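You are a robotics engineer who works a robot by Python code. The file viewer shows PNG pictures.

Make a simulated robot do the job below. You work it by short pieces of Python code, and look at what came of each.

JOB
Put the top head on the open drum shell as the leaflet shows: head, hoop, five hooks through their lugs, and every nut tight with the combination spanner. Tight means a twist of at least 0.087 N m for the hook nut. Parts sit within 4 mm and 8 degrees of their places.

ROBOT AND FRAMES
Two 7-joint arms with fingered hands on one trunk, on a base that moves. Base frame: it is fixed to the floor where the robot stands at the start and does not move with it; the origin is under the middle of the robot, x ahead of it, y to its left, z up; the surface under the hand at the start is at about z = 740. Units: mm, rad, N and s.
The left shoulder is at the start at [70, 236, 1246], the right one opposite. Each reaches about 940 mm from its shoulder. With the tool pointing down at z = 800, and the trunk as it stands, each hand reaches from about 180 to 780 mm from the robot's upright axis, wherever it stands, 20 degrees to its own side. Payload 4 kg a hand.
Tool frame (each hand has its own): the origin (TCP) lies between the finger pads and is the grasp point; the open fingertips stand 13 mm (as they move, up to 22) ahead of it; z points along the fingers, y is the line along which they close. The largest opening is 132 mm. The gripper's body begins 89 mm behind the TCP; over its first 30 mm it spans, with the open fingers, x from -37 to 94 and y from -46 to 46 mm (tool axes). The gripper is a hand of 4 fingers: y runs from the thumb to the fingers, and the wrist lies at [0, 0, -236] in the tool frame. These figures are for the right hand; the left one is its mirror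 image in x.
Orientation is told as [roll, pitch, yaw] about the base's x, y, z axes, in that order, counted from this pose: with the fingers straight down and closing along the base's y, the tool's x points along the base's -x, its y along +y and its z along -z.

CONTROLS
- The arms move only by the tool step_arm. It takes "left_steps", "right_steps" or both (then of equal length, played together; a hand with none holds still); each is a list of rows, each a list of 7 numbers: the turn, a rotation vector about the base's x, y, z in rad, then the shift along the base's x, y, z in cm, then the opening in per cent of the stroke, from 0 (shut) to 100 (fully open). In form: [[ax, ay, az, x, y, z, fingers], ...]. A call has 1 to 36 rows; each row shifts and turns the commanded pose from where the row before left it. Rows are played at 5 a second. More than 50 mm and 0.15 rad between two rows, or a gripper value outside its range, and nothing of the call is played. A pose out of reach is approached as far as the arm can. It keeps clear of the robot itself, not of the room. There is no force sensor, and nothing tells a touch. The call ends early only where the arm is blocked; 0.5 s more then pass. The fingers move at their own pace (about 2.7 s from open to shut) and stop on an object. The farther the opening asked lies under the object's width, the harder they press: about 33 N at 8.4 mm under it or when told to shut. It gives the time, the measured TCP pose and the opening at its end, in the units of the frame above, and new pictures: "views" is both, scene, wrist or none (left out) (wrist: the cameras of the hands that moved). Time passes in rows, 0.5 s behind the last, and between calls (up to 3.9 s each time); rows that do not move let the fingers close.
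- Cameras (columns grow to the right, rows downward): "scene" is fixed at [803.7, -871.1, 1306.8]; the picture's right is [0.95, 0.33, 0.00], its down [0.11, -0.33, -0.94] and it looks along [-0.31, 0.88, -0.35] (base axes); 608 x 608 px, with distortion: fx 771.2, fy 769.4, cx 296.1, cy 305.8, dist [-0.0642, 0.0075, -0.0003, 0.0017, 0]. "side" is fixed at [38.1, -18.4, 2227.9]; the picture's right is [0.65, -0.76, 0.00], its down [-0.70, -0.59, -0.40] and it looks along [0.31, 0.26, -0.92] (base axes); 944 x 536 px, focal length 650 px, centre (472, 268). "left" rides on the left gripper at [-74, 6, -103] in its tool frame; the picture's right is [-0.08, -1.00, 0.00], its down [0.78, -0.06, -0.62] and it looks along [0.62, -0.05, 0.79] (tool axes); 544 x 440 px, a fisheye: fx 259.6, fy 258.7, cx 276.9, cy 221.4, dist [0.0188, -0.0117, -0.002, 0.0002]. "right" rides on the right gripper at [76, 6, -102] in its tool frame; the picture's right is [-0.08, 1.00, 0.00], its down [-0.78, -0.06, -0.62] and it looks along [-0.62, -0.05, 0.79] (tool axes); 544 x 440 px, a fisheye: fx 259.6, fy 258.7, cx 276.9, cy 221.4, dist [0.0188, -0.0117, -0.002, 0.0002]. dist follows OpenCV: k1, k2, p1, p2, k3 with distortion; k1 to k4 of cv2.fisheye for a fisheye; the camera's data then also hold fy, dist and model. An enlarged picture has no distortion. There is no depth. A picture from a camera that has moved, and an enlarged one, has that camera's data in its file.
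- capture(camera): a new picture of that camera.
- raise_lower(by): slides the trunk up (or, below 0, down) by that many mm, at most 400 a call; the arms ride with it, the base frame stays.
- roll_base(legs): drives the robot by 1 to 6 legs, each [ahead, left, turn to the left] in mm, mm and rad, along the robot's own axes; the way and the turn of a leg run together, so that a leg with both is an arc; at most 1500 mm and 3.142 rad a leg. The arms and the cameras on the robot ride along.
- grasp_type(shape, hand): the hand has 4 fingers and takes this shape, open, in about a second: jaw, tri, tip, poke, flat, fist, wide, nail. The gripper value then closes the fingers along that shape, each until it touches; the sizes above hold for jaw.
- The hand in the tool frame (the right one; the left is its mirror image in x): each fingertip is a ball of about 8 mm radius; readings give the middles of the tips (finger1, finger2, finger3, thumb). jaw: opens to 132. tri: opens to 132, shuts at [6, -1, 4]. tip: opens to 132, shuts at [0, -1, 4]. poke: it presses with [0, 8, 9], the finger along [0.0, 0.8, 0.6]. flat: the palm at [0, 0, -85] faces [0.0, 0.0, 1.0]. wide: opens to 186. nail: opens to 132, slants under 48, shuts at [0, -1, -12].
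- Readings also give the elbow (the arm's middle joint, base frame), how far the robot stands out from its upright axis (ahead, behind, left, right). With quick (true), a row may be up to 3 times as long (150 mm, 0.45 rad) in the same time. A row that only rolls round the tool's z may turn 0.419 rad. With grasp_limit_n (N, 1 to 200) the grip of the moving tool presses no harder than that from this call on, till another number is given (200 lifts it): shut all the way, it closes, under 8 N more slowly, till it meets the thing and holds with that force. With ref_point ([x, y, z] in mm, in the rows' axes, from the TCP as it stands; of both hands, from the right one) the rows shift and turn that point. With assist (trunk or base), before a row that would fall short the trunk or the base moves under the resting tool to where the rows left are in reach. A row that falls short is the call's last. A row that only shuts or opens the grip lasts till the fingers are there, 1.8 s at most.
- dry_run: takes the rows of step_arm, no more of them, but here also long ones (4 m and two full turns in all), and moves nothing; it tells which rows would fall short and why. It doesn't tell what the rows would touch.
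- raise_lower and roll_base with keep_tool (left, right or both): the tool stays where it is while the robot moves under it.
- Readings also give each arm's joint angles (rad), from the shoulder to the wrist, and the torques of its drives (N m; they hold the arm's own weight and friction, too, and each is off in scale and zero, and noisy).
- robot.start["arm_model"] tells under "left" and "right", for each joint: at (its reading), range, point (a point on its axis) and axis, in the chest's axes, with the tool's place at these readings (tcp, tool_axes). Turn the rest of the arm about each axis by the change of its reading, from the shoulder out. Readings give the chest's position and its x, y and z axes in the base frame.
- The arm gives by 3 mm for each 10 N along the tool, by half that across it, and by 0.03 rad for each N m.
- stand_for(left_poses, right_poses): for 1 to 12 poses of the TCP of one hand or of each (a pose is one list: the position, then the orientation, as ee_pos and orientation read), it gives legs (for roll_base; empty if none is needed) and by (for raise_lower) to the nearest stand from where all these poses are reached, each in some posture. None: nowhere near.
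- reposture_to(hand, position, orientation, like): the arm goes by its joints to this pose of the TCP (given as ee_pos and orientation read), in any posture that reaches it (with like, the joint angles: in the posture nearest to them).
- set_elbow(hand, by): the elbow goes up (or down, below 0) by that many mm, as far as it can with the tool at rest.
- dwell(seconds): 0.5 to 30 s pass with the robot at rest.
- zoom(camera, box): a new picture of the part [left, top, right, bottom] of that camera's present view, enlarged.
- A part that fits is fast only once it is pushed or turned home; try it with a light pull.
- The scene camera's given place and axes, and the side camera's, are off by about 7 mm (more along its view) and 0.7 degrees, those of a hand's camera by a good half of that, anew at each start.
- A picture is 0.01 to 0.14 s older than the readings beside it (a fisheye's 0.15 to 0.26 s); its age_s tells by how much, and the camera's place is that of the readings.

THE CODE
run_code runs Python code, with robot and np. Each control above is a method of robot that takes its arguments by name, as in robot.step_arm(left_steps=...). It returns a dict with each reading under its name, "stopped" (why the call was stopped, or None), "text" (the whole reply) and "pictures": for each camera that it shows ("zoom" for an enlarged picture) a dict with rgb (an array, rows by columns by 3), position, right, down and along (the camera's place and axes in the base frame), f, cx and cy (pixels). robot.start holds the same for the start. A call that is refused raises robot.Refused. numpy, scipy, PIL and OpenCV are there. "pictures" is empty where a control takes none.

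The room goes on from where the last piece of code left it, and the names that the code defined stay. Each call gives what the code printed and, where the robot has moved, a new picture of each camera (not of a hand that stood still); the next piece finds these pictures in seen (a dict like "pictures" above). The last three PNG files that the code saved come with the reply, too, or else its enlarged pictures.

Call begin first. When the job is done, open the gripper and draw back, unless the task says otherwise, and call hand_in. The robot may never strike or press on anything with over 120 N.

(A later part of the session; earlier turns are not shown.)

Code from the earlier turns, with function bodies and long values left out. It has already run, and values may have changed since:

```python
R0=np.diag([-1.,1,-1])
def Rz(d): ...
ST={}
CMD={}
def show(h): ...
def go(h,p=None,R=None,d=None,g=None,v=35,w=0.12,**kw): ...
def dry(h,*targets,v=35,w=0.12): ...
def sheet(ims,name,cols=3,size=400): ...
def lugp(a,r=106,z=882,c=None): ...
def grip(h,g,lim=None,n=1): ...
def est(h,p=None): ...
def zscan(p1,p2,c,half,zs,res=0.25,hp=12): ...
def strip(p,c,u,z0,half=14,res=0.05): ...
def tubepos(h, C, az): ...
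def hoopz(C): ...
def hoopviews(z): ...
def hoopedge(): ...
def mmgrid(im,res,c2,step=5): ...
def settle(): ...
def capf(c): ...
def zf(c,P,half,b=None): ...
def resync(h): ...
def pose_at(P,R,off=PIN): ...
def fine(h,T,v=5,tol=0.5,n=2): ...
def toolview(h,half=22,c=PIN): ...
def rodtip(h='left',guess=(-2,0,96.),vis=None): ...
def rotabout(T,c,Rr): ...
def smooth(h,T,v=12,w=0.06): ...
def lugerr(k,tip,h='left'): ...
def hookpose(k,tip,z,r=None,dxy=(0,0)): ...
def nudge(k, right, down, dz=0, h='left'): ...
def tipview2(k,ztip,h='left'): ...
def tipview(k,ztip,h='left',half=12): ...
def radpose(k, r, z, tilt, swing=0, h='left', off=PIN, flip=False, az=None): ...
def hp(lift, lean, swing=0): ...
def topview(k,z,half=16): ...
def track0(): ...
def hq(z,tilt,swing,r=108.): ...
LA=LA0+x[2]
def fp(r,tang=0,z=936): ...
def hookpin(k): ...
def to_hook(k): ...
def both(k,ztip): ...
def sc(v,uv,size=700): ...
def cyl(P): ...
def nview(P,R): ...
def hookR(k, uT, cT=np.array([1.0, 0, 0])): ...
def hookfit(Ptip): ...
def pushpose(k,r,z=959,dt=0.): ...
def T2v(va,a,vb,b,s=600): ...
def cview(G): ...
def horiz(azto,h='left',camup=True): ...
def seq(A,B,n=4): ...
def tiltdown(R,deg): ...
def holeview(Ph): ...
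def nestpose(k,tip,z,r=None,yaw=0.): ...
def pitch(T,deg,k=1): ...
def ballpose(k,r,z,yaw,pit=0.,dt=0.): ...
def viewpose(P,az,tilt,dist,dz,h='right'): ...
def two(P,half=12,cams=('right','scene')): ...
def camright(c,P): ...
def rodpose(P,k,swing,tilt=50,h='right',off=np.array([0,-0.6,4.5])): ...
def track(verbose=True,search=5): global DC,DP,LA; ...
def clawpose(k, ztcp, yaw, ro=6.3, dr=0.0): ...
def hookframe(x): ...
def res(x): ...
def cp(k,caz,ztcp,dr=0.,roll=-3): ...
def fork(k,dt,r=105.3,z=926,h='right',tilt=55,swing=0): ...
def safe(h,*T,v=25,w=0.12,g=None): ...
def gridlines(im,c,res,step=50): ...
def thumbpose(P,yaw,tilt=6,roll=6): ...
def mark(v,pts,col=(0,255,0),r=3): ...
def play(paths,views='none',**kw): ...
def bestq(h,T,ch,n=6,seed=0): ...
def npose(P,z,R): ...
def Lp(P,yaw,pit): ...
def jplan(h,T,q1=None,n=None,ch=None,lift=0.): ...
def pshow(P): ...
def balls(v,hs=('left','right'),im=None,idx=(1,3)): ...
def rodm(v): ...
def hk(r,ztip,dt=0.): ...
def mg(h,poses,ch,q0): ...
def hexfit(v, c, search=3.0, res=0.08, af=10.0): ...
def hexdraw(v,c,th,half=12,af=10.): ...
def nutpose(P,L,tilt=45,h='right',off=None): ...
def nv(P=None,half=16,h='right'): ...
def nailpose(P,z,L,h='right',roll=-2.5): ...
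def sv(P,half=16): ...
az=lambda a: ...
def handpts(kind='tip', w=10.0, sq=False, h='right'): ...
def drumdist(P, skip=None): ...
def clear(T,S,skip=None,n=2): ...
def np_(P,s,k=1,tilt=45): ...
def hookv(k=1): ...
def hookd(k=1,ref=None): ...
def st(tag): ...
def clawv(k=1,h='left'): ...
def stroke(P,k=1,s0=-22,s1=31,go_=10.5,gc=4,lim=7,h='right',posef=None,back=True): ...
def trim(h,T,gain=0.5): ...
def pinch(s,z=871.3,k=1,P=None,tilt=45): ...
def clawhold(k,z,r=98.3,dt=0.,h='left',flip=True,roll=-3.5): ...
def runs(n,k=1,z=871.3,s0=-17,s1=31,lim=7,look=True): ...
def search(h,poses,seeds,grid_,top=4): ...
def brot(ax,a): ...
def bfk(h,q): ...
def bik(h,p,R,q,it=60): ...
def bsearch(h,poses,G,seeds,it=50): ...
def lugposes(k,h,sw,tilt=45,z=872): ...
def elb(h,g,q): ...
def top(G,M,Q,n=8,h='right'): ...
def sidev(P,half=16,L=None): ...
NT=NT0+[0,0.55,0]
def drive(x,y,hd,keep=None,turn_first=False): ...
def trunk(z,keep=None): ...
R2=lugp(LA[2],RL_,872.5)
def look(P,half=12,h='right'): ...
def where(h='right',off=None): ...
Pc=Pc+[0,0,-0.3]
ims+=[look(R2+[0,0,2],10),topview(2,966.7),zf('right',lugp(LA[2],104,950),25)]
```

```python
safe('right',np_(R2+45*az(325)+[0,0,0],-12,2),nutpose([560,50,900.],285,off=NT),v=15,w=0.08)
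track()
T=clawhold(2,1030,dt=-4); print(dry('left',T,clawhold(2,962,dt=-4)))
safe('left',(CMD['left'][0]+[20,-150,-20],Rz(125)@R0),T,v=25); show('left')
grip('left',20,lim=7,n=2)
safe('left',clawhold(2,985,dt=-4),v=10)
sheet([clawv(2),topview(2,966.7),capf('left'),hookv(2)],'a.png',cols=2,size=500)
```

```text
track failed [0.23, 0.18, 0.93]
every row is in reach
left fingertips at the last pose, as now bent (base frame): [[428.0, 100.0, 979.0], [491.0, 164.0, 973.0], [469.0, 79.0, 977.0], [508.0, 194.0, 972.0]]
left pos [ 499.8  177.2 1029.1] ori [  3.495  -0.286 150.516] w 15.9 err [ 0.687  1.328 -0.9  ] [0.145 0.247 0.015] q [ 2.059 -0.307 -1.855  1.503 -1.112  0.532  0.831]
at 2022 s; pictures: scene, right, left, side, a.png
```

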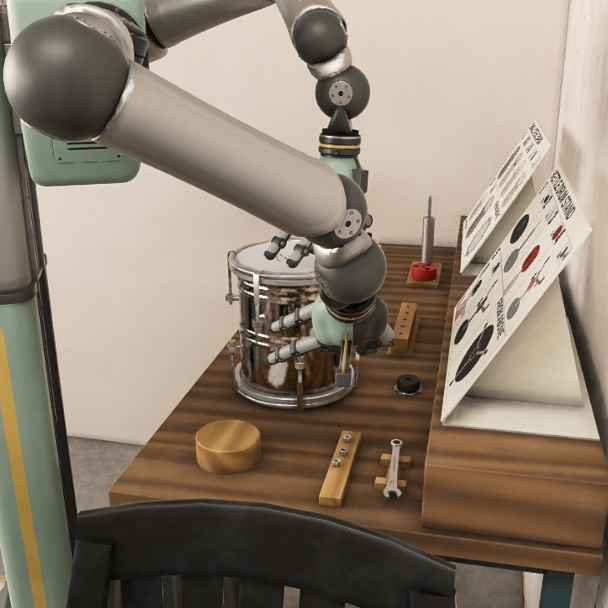

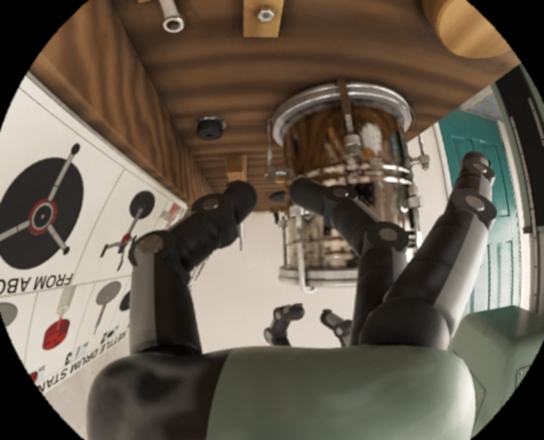

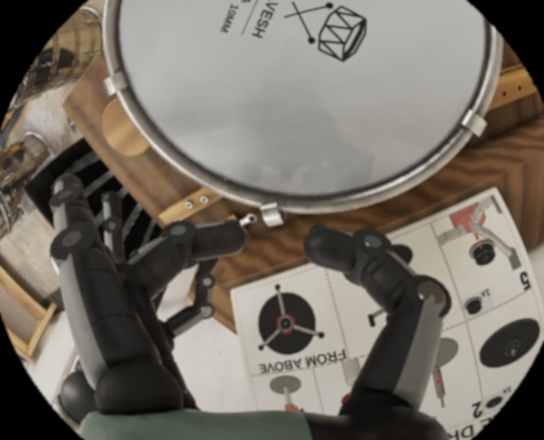

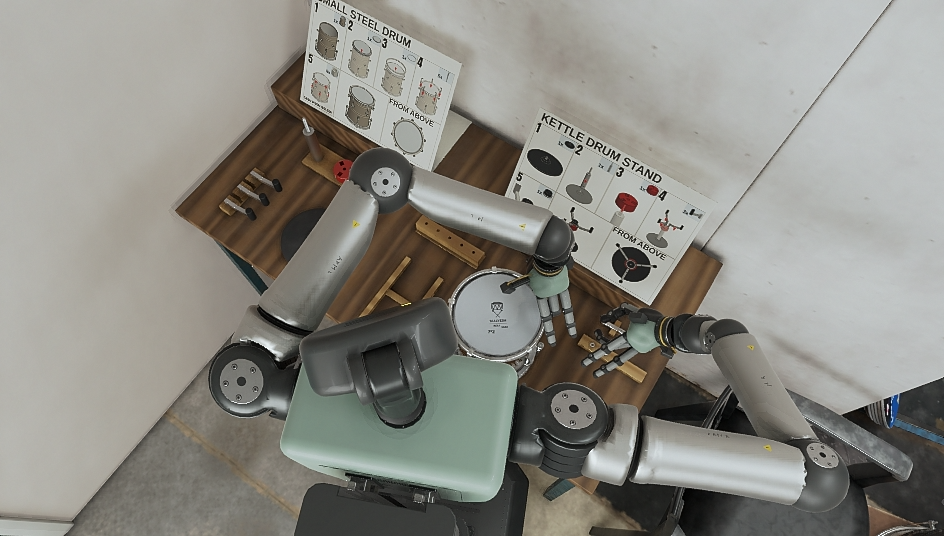

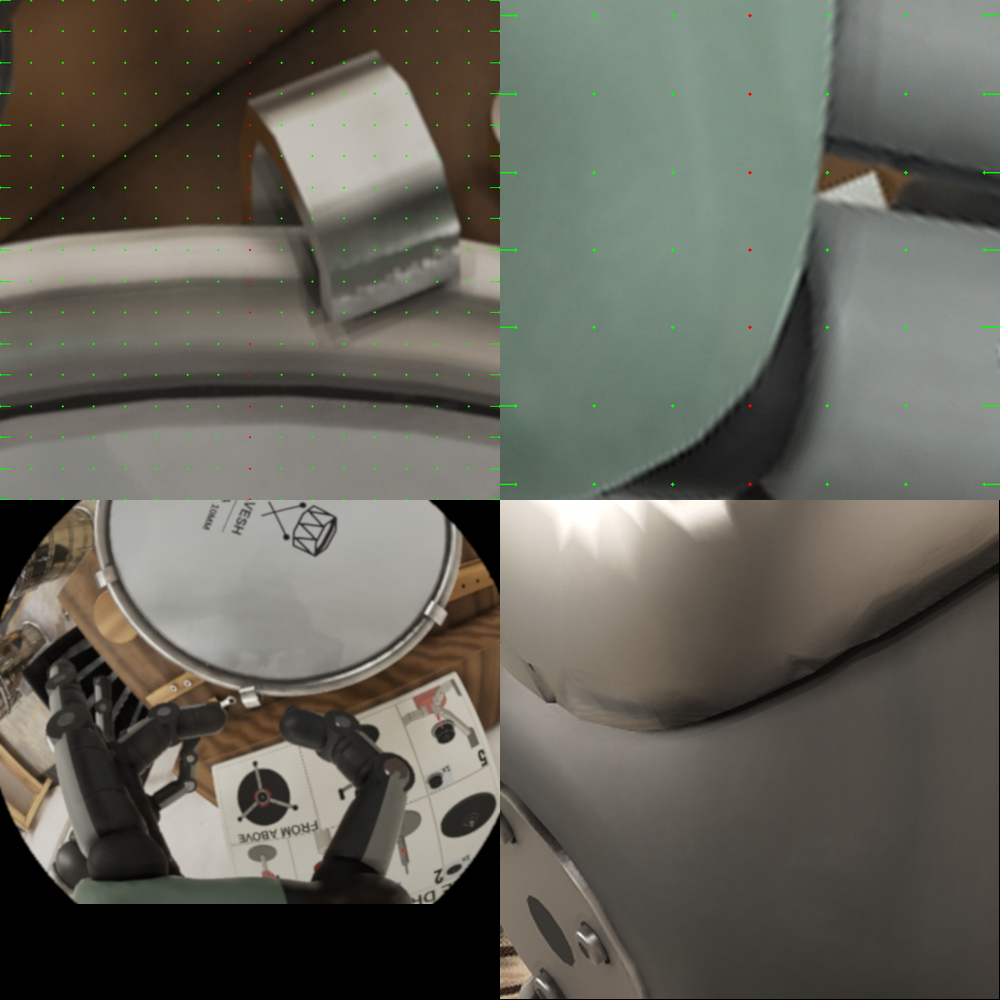

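```python
def side_(k,h,z=962,r=101,half=18): return look(lugp(LA[k],r,z),half,h)
ims=[side_(2,'right')]
safe('left',clawhold(2,970,dt=-6.5,r=99.5),v=5); print(fine('left',clawhold(2,964,dt=-6.5,r=99.5),v=2))
ims+=[side_(2,'right'),clawv(2),toolview('left',25,(0,0,0))]
sheet(ims,'a.png',cols=2,size=500)
```

```text
[0.041 0.733 0.376]
at 2026 s; pictures: scene, left, side, a.png
```

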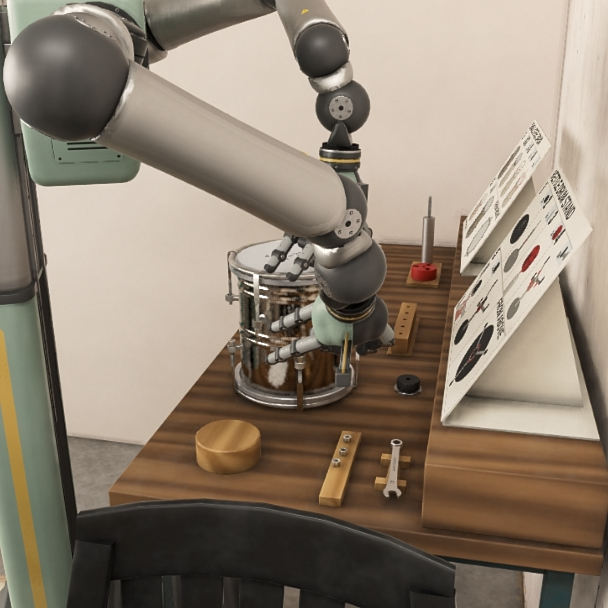

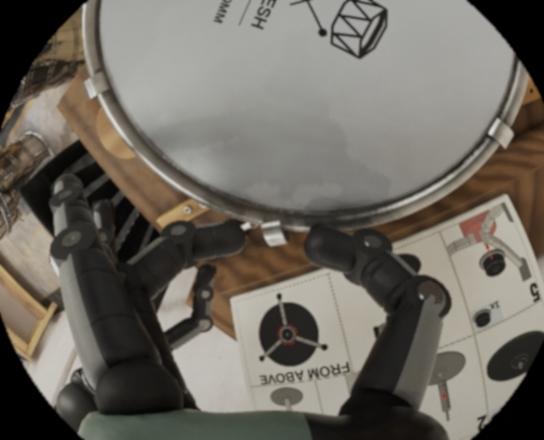

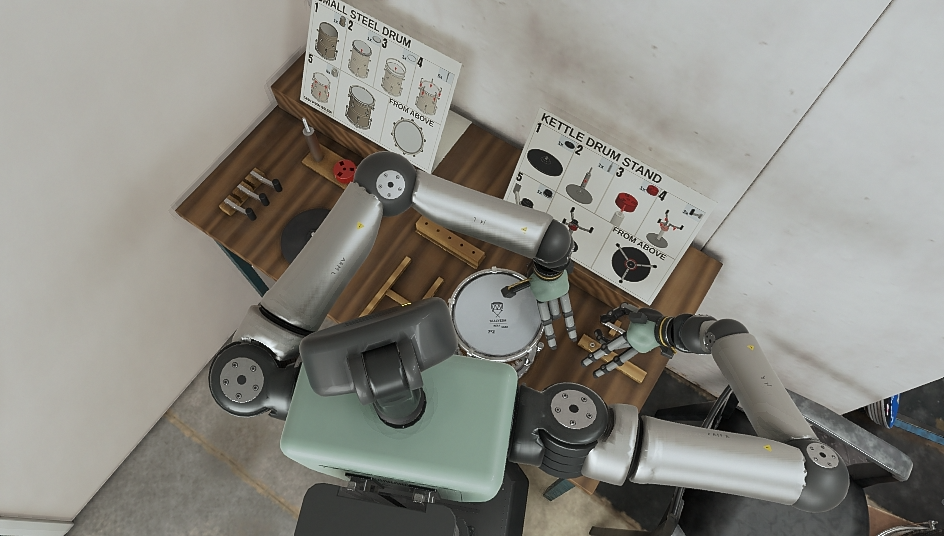

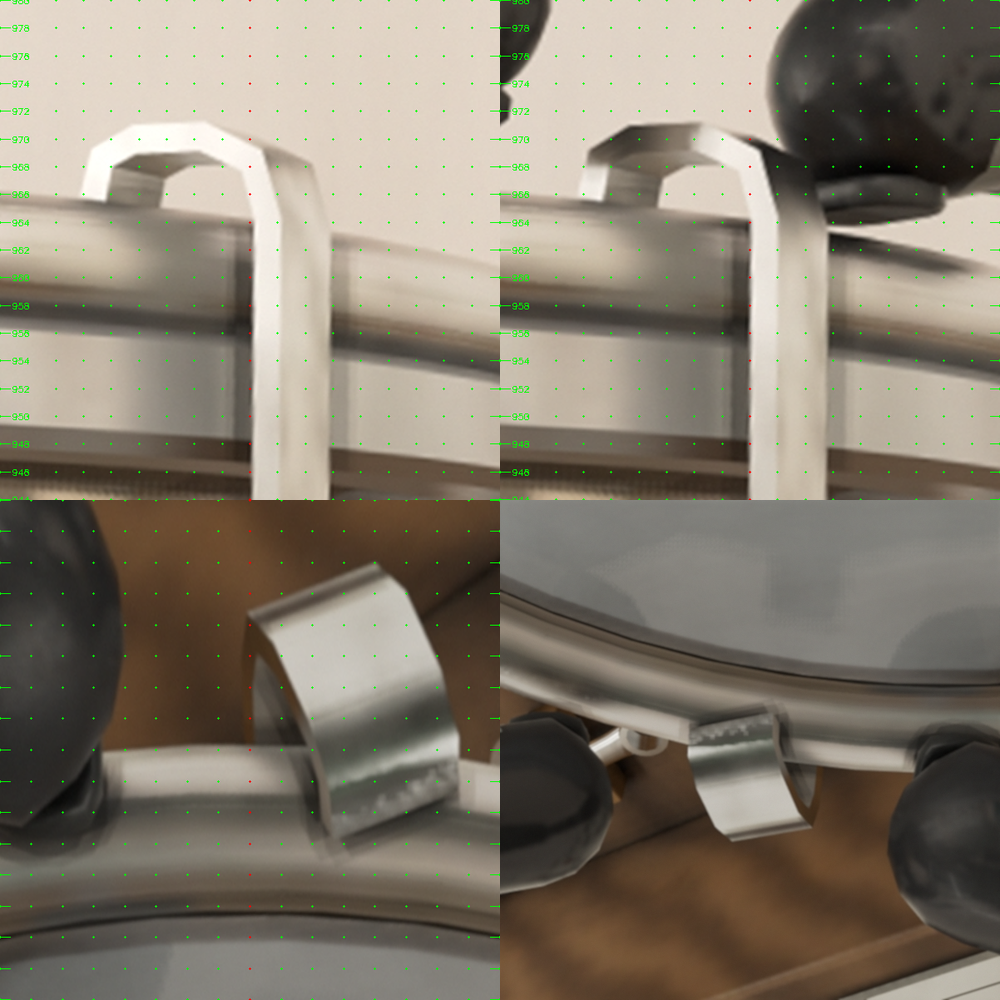

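```python
ims=[]
go('left',*clawhold(2,963,dt=-4.5,r=98.3),v=1)
for g_ in (12,7,0):
    grip('left',g_,lim=3,n=2); ims+=[clawv(2),side_(2,'right')]; print(ST['left_fingertips'][1],ST['left_fingertips'][3])
sheet(ims,'a.png',cols=2,size=450)
```

```text
[0.1, 15.9, -10.9] [0.0, -18.3, -11.9]
[0.4, 12.9, -9.4] [-0.2, -14.5, -11.6]
[0.3, 9.2, -10.0] [0.2, -13.3, -12.7]
at 2033 s; pictures: scene, left, side, a.png
```

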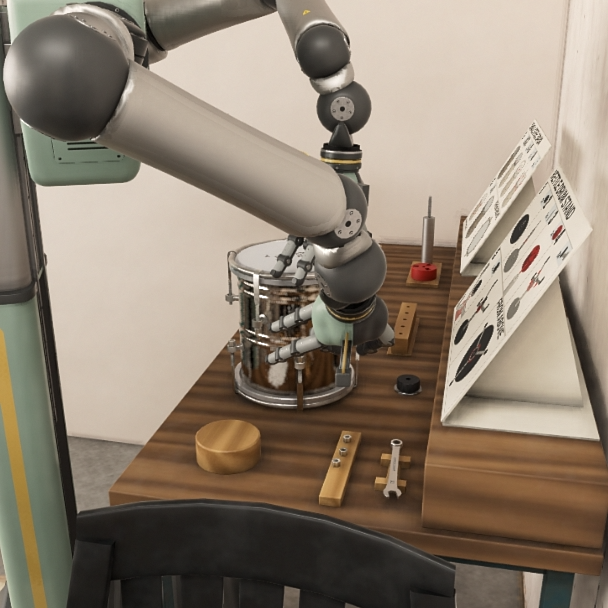

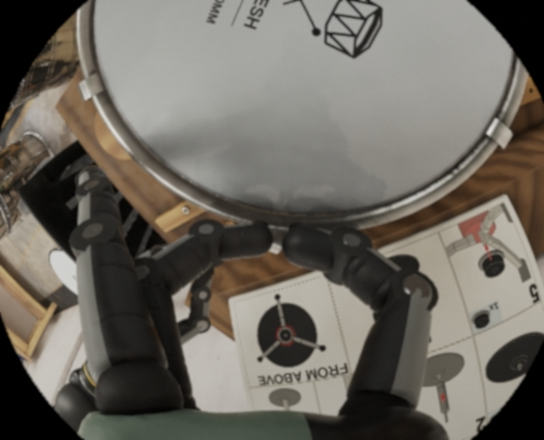

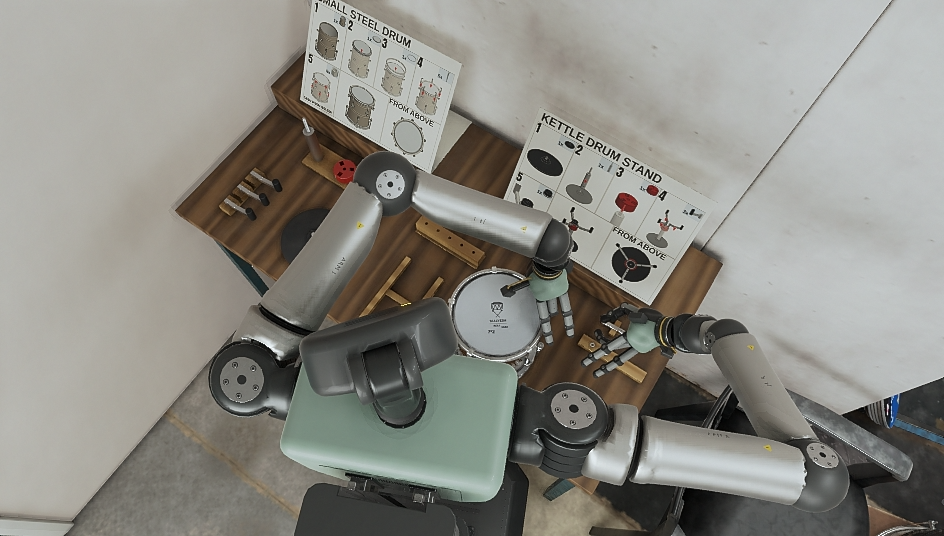

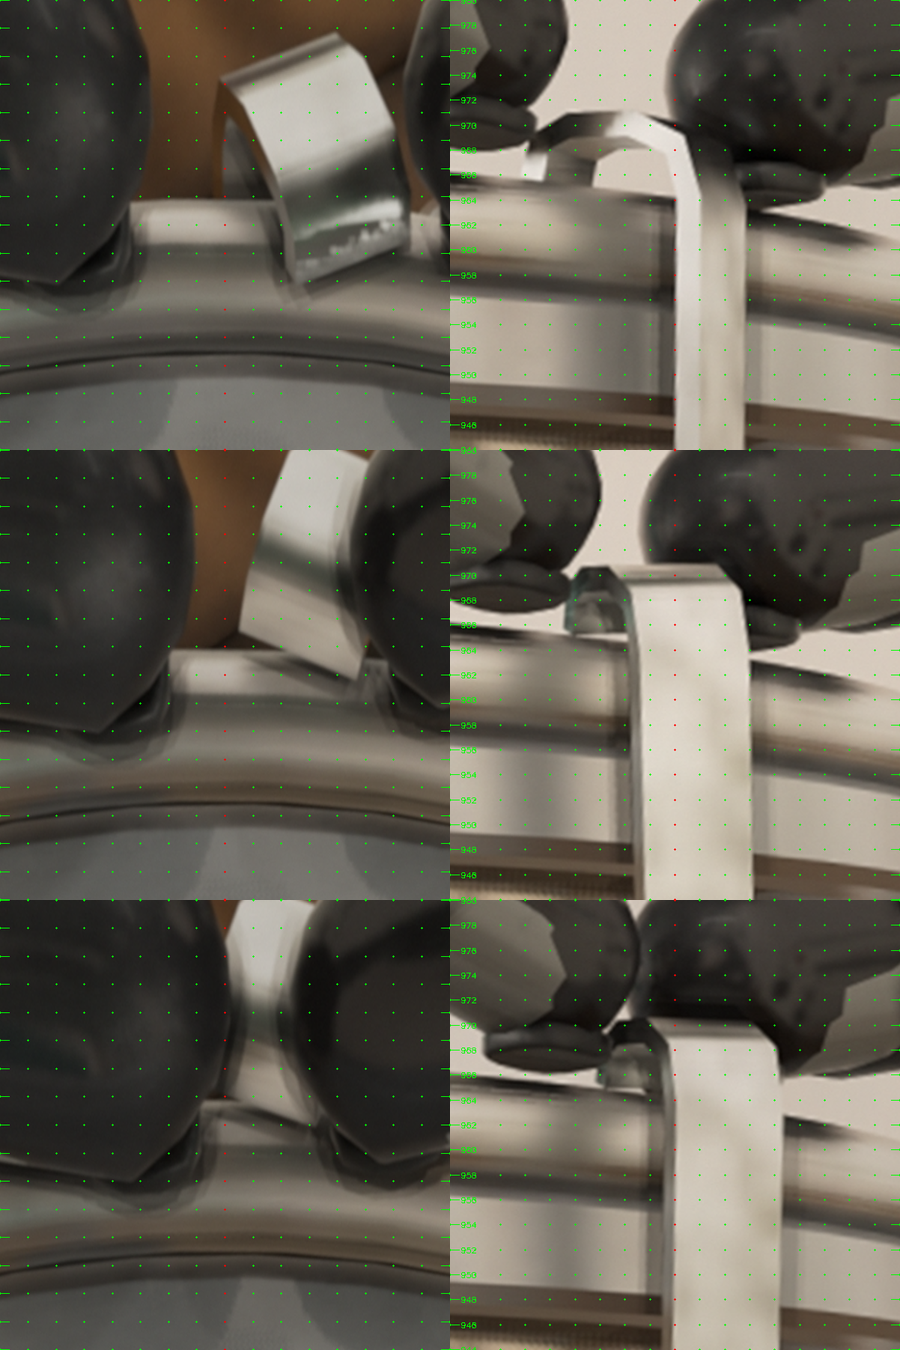

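```python
ims=[]
for r_,z_,dt_ in ((96.3,963.8,-4),(94.3,963.8,-3.2),(92.3,963.8,-2.5)):
    go('left',*clawhold(2,z_,dt=dt_,r=r_),v=0.7); ims+=[clawv(2),side_(2,'right')]; print(ST['left_fingertips'][1],ST['left_fingertips'][3],cyl(est('left')[0]).round(1))
sheet(ims,'a.png',cols=2,size=450)
```

```text
[0.3, 9.2, -10.0] [0.2, -13.3, -12.7] [ 96.4 328.3 964.7]
[0.3, 9.2, -10.0] [0.2, -13.3, -12.7] [ 95.5 328.1 963.7]
[0.5, 8.5, -9.7] [0.2, -13.3, -12.7] [ 93.6 328.8 963.7]
at 2038 s; pictures: scene, left, side, a.png
```

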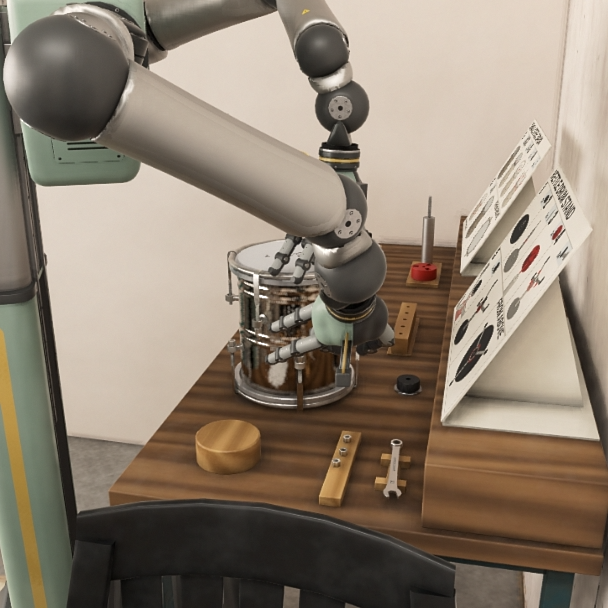

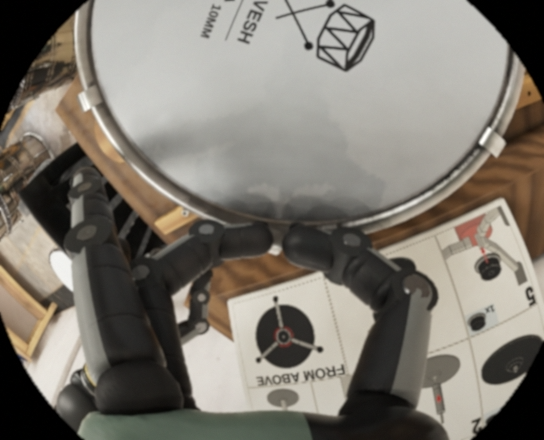

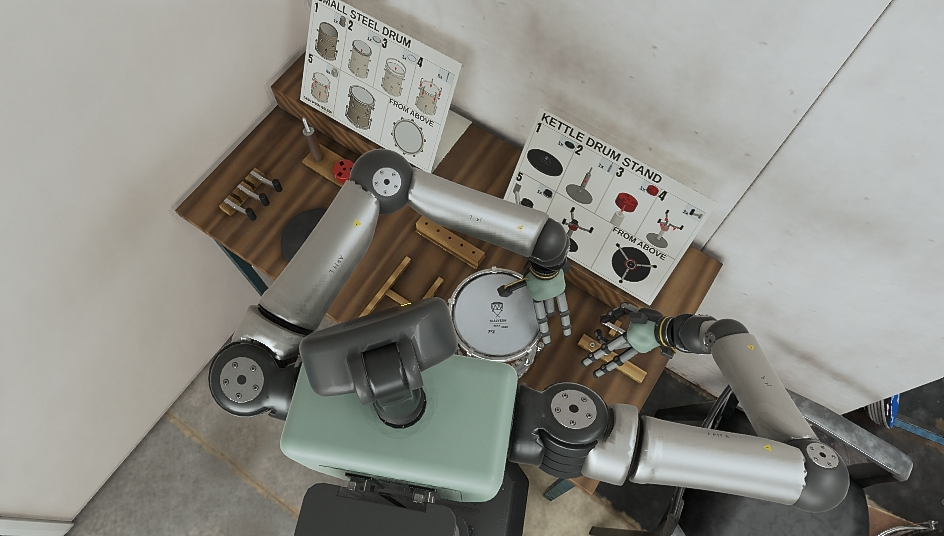

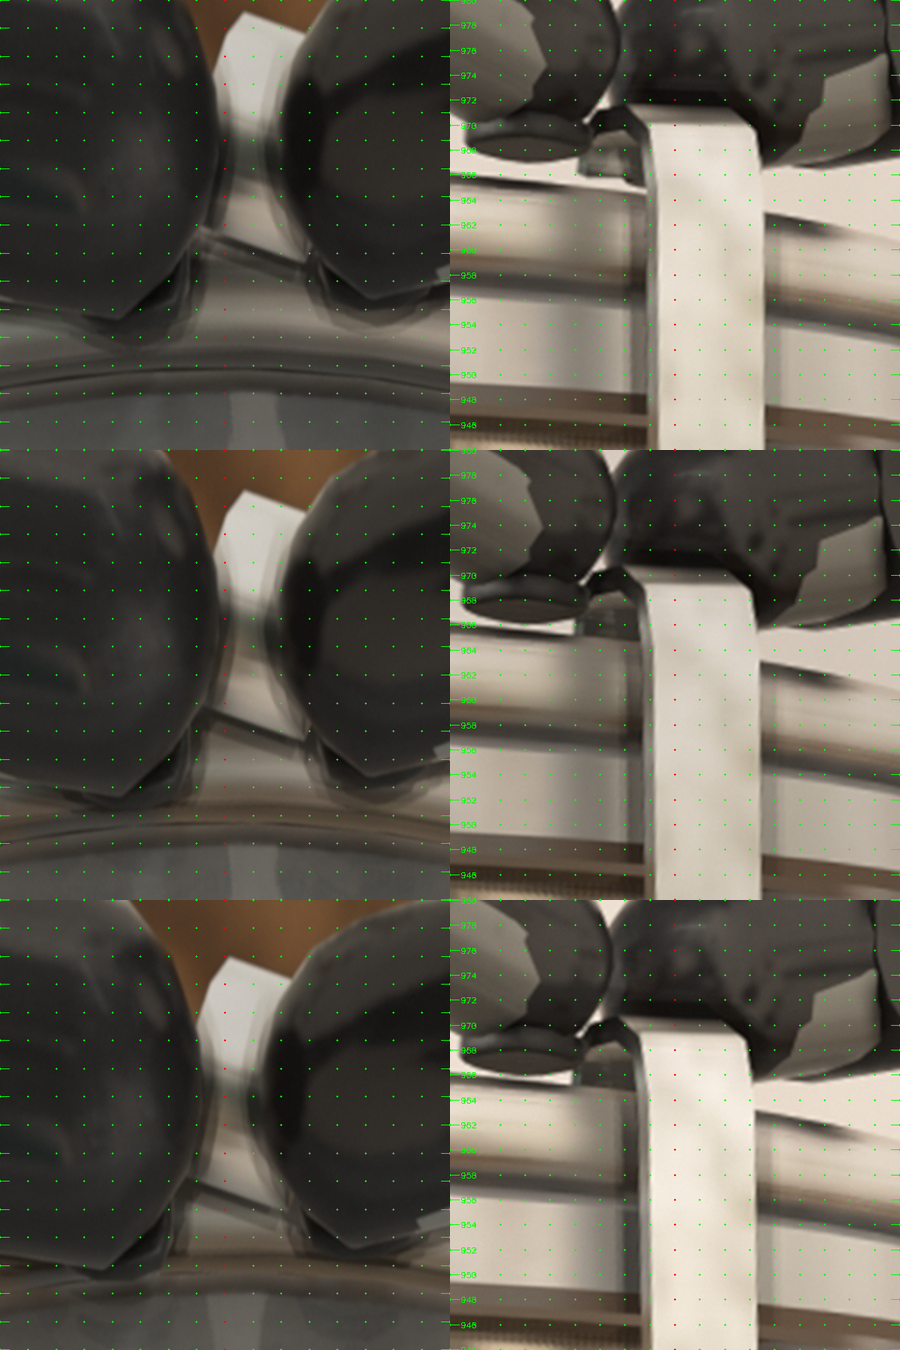

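```python
ims=[]
T=clawhold(2,963.6,dt=-1.5,r=91.5); T2=rotabout(T,lugp(LA[2],97,965),Rz(17))
go('left',*T2,v=0.7,w=0.03); ims+=[clawv(2),side_(2,'right')]; print(ST['left_fingertips'][1],ST['left_fingertips'][3],cyl(est('left')[0]).round(1))
sheet(ims,'a.png',cols=2,size=450)
```

```text
[0.0, 7.9, -11.3] [0.2, -13.3, -12.7] [ 93.5 328.9 963.6]
at 2041 s; pictures: scene, left, side, a.png
```

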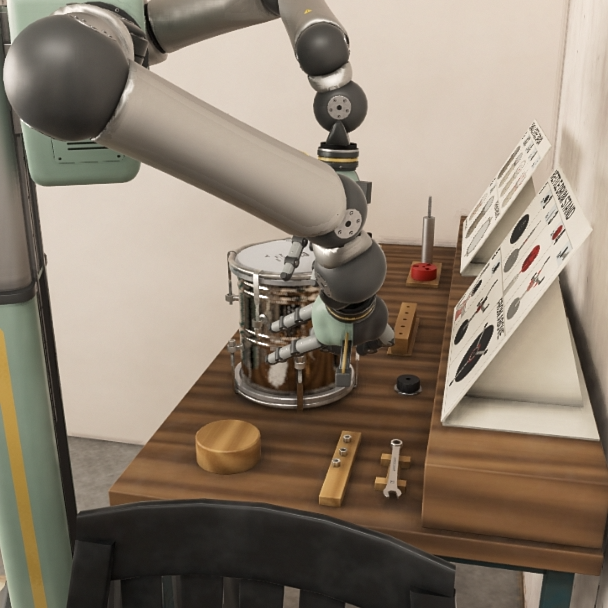

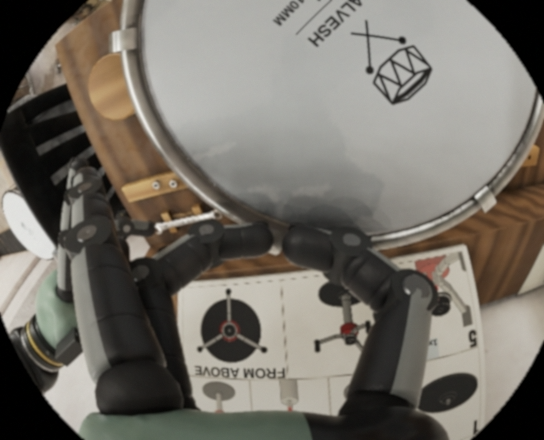

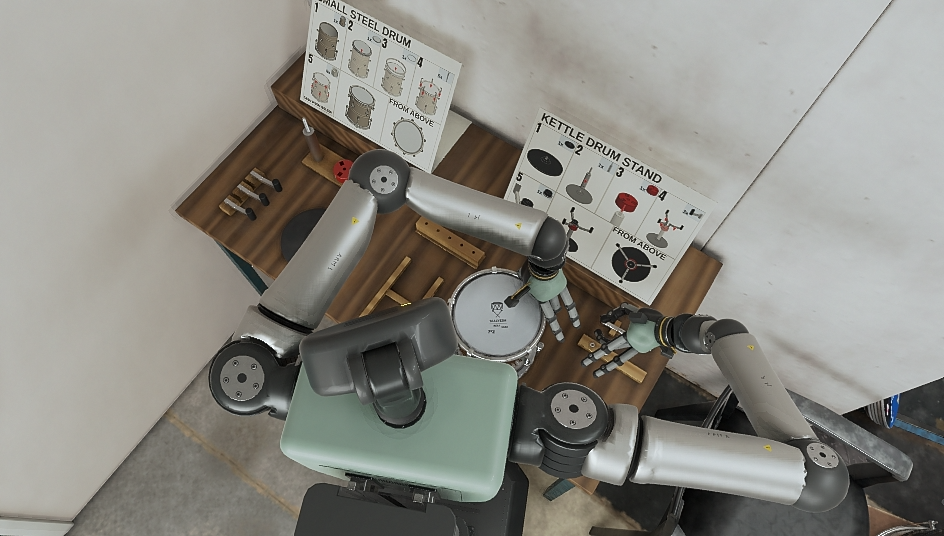

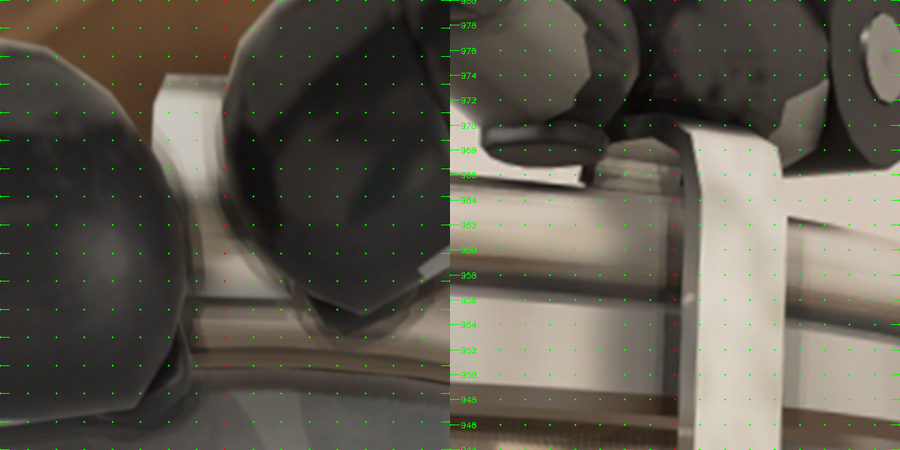

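```python
ims=[]
go('left',d=-1.3*az(LA[2])+[0,0,-0.8],v=0.6); ims+=[side_(2,'right')]
grip('left',12,n=3); settle(); ims+=[clawv(2),side_(2,'right')]
go('left',d=[0,0,15],v=4); ims+=[clawv(2),side_(2,'right'),look(R2+[0,0,2],12)]
sheet(ims,'a.png',cols=3,size=450)
```

```text
at 2046 s; pictures: scene, left, side, a.png
```

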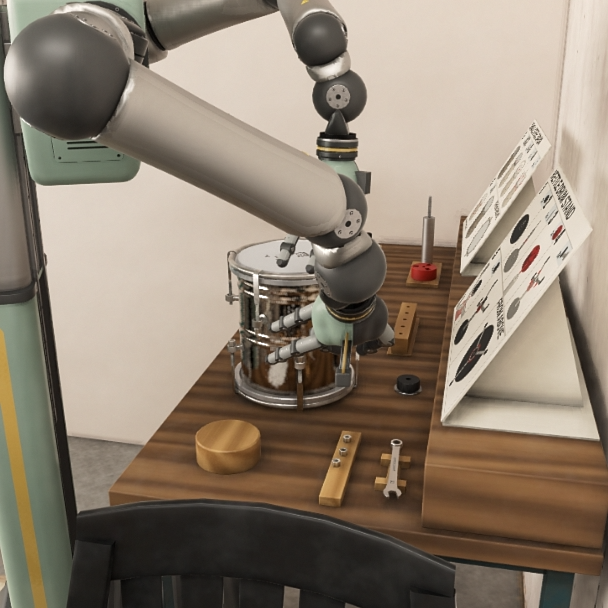

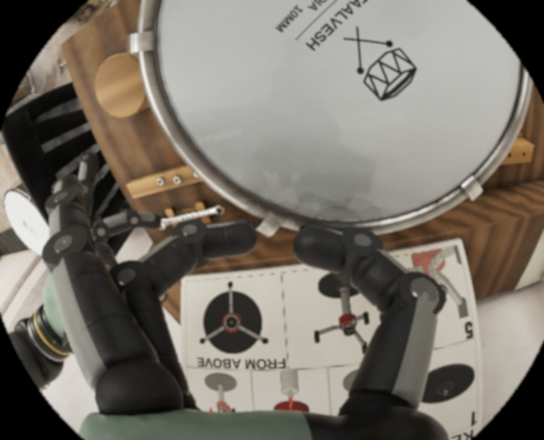

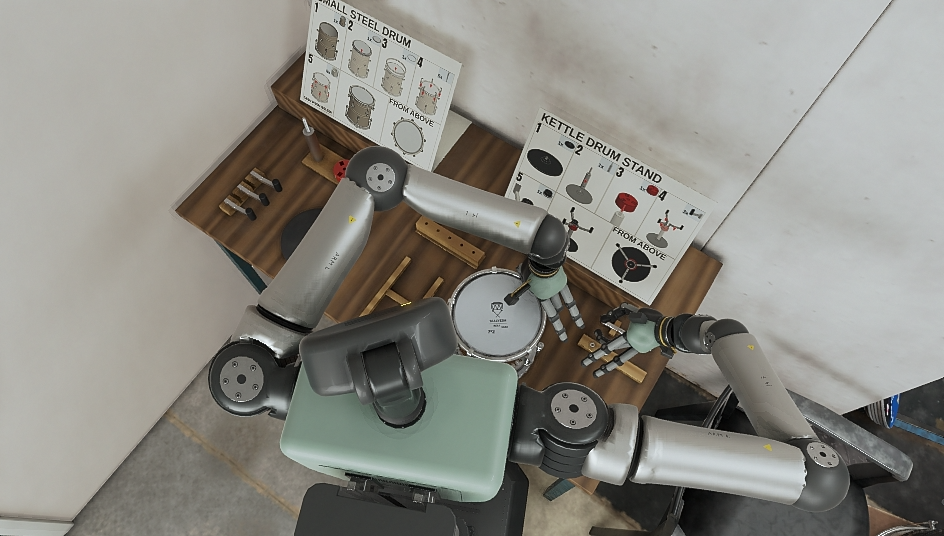

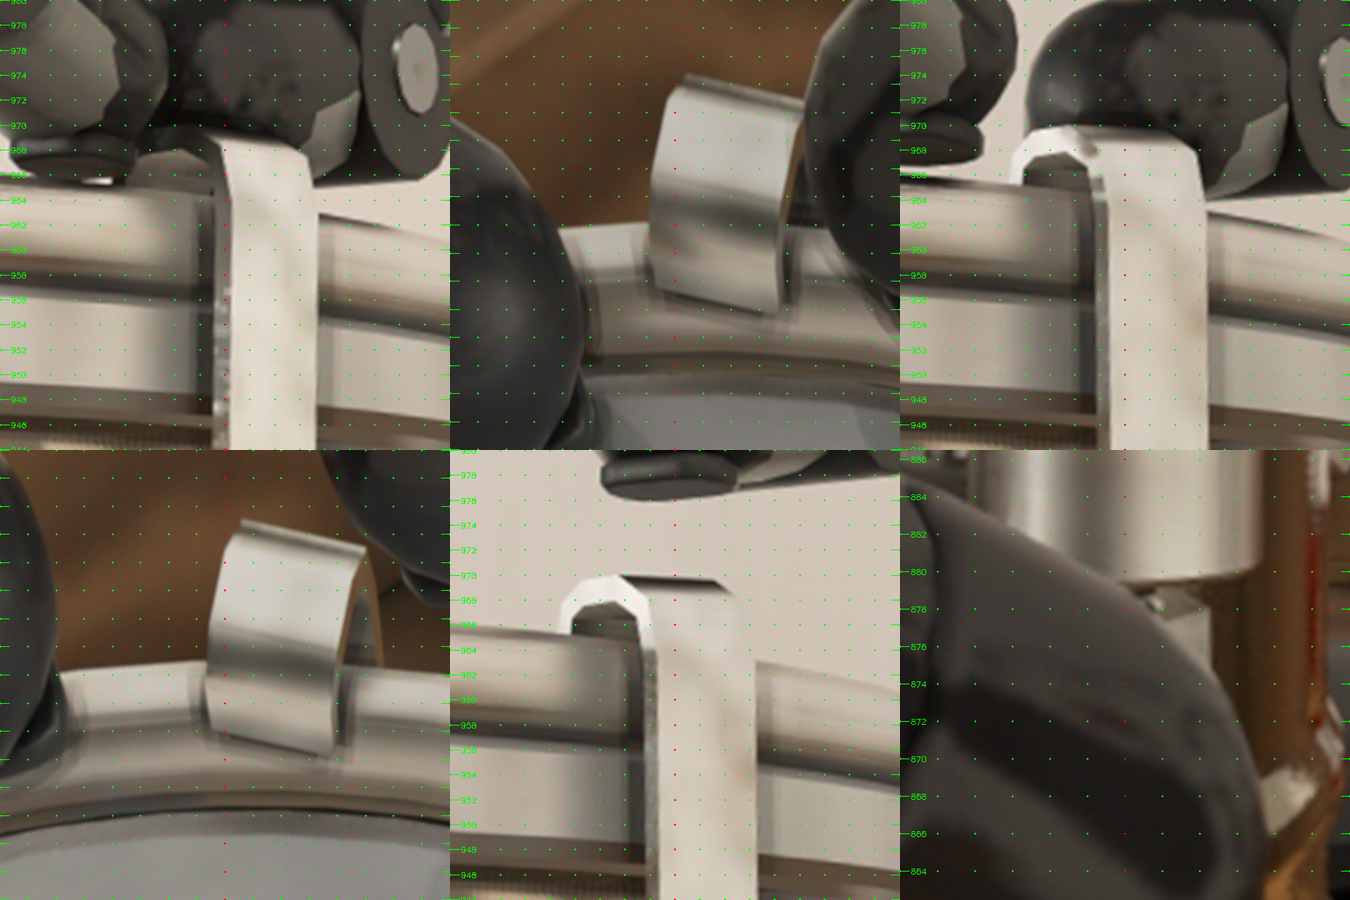

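```python
go('left',d=[0,0,45],v=10)
safe('right',np_(R2+50*az(325)+[0,0,-12],-5,2),v=15,w=0.08)
ims=[look(R2+[0,0,8],16),side_(2,'right'),look(lugp(LA[2],105,920),60)]
v=zf('left',lugp(LA[2],102,940),40); ims.append(v)
ims+=[clawv(2),clawv(1)]
sheet(ims,'a.png',cols=3,size=500)
```

```text
at 2050 s; pictures: scene, right, left, side, a.png
```

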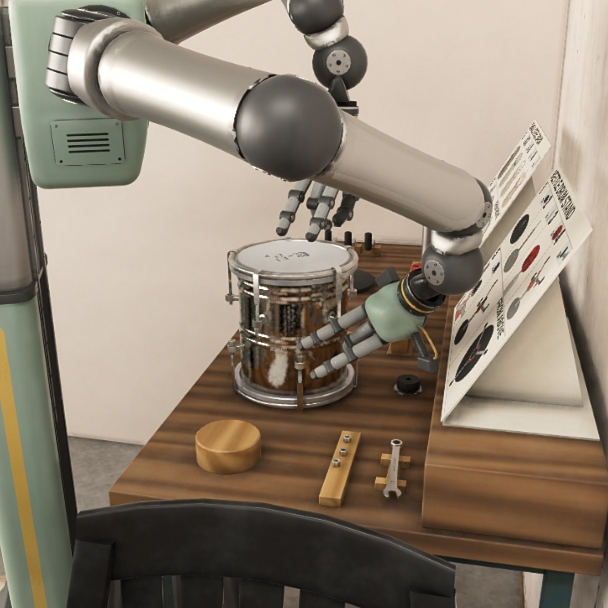

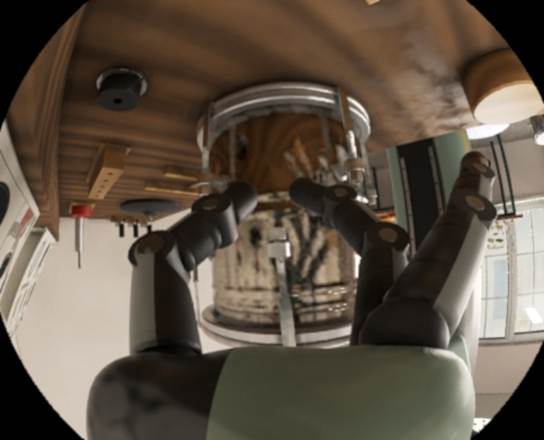

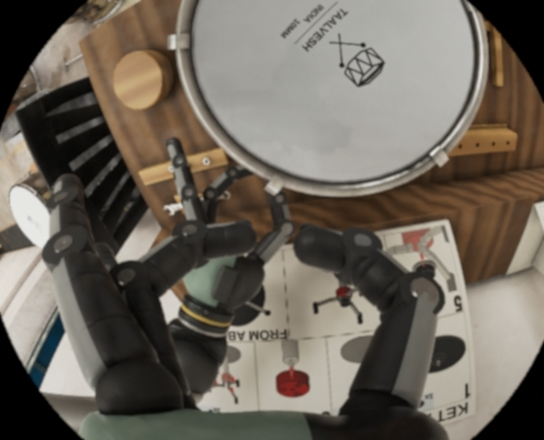

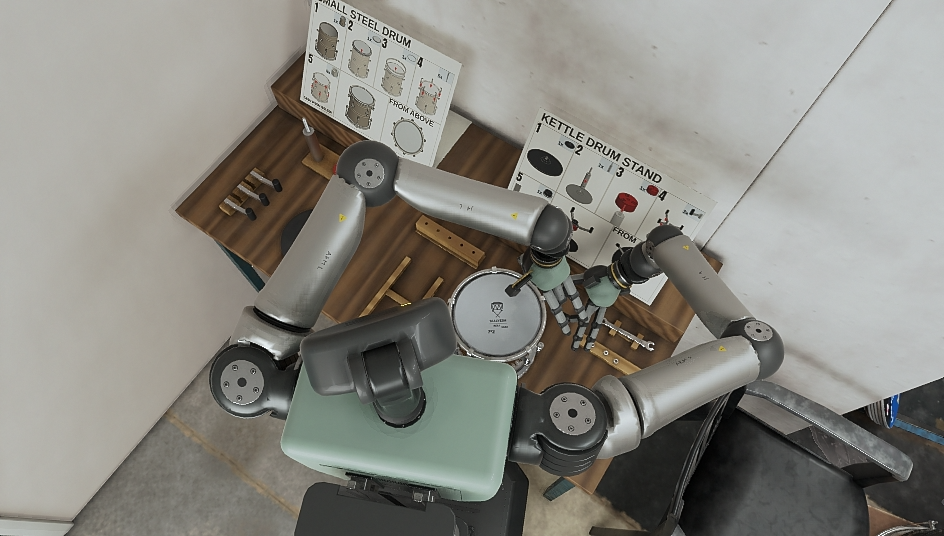

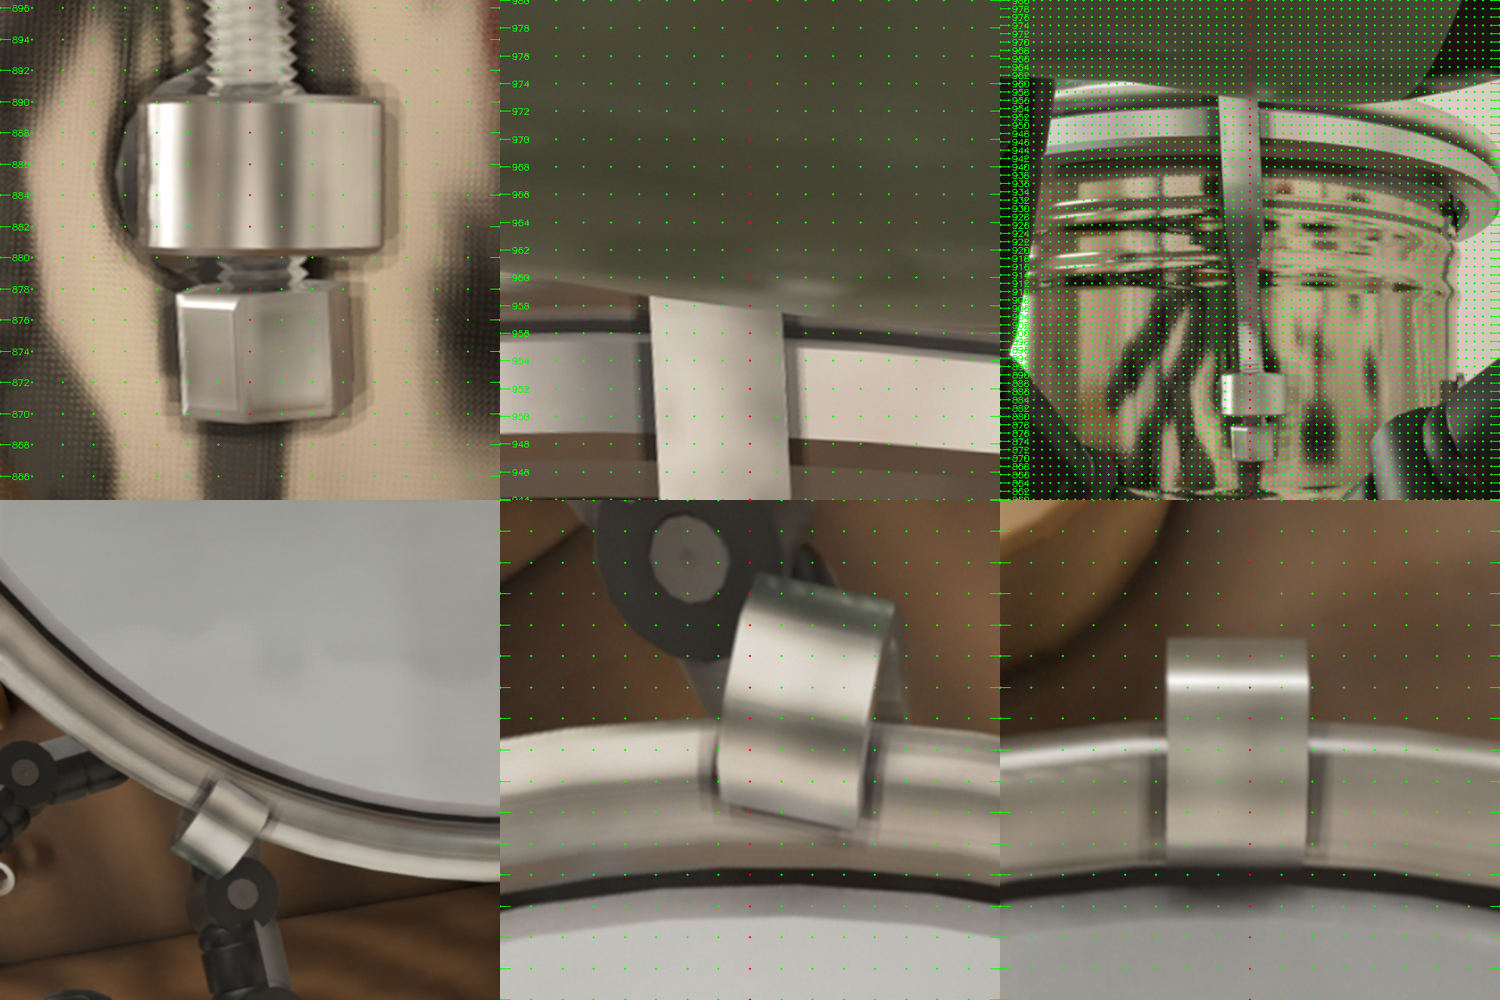

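```python
safe('right',np_(R2+45*az(315)+[0,0,5],-20,2),nutpose([555,80,915.],292,off=NT),v=15,w=0.08)
grip('left',14,n=1)
safe('left',clawhold(2,975,dt=-3.7,r=101.5),v=10,w=0.06); print(fine('left',clawhold(2,962.8,dt=-3.7,r=101.5),v=2))
ims=[clawv(2),side_(2,'right')]
grip('left',0,lim=4,n=3); ims+=[clawv(2),side_(2,'right')]; print(ST['left_fingertips'][1],ST['left_fingertips'][3])
sheet(ims,'a.png',cols=2,size=450)
```

```text
[-0.585 -1.008 -0.014]
[0.2, 8.2, -10.9] [0.6, -13.1, -13.3]
at 2062 s; pictures: scene, right, left, side, a.png
```

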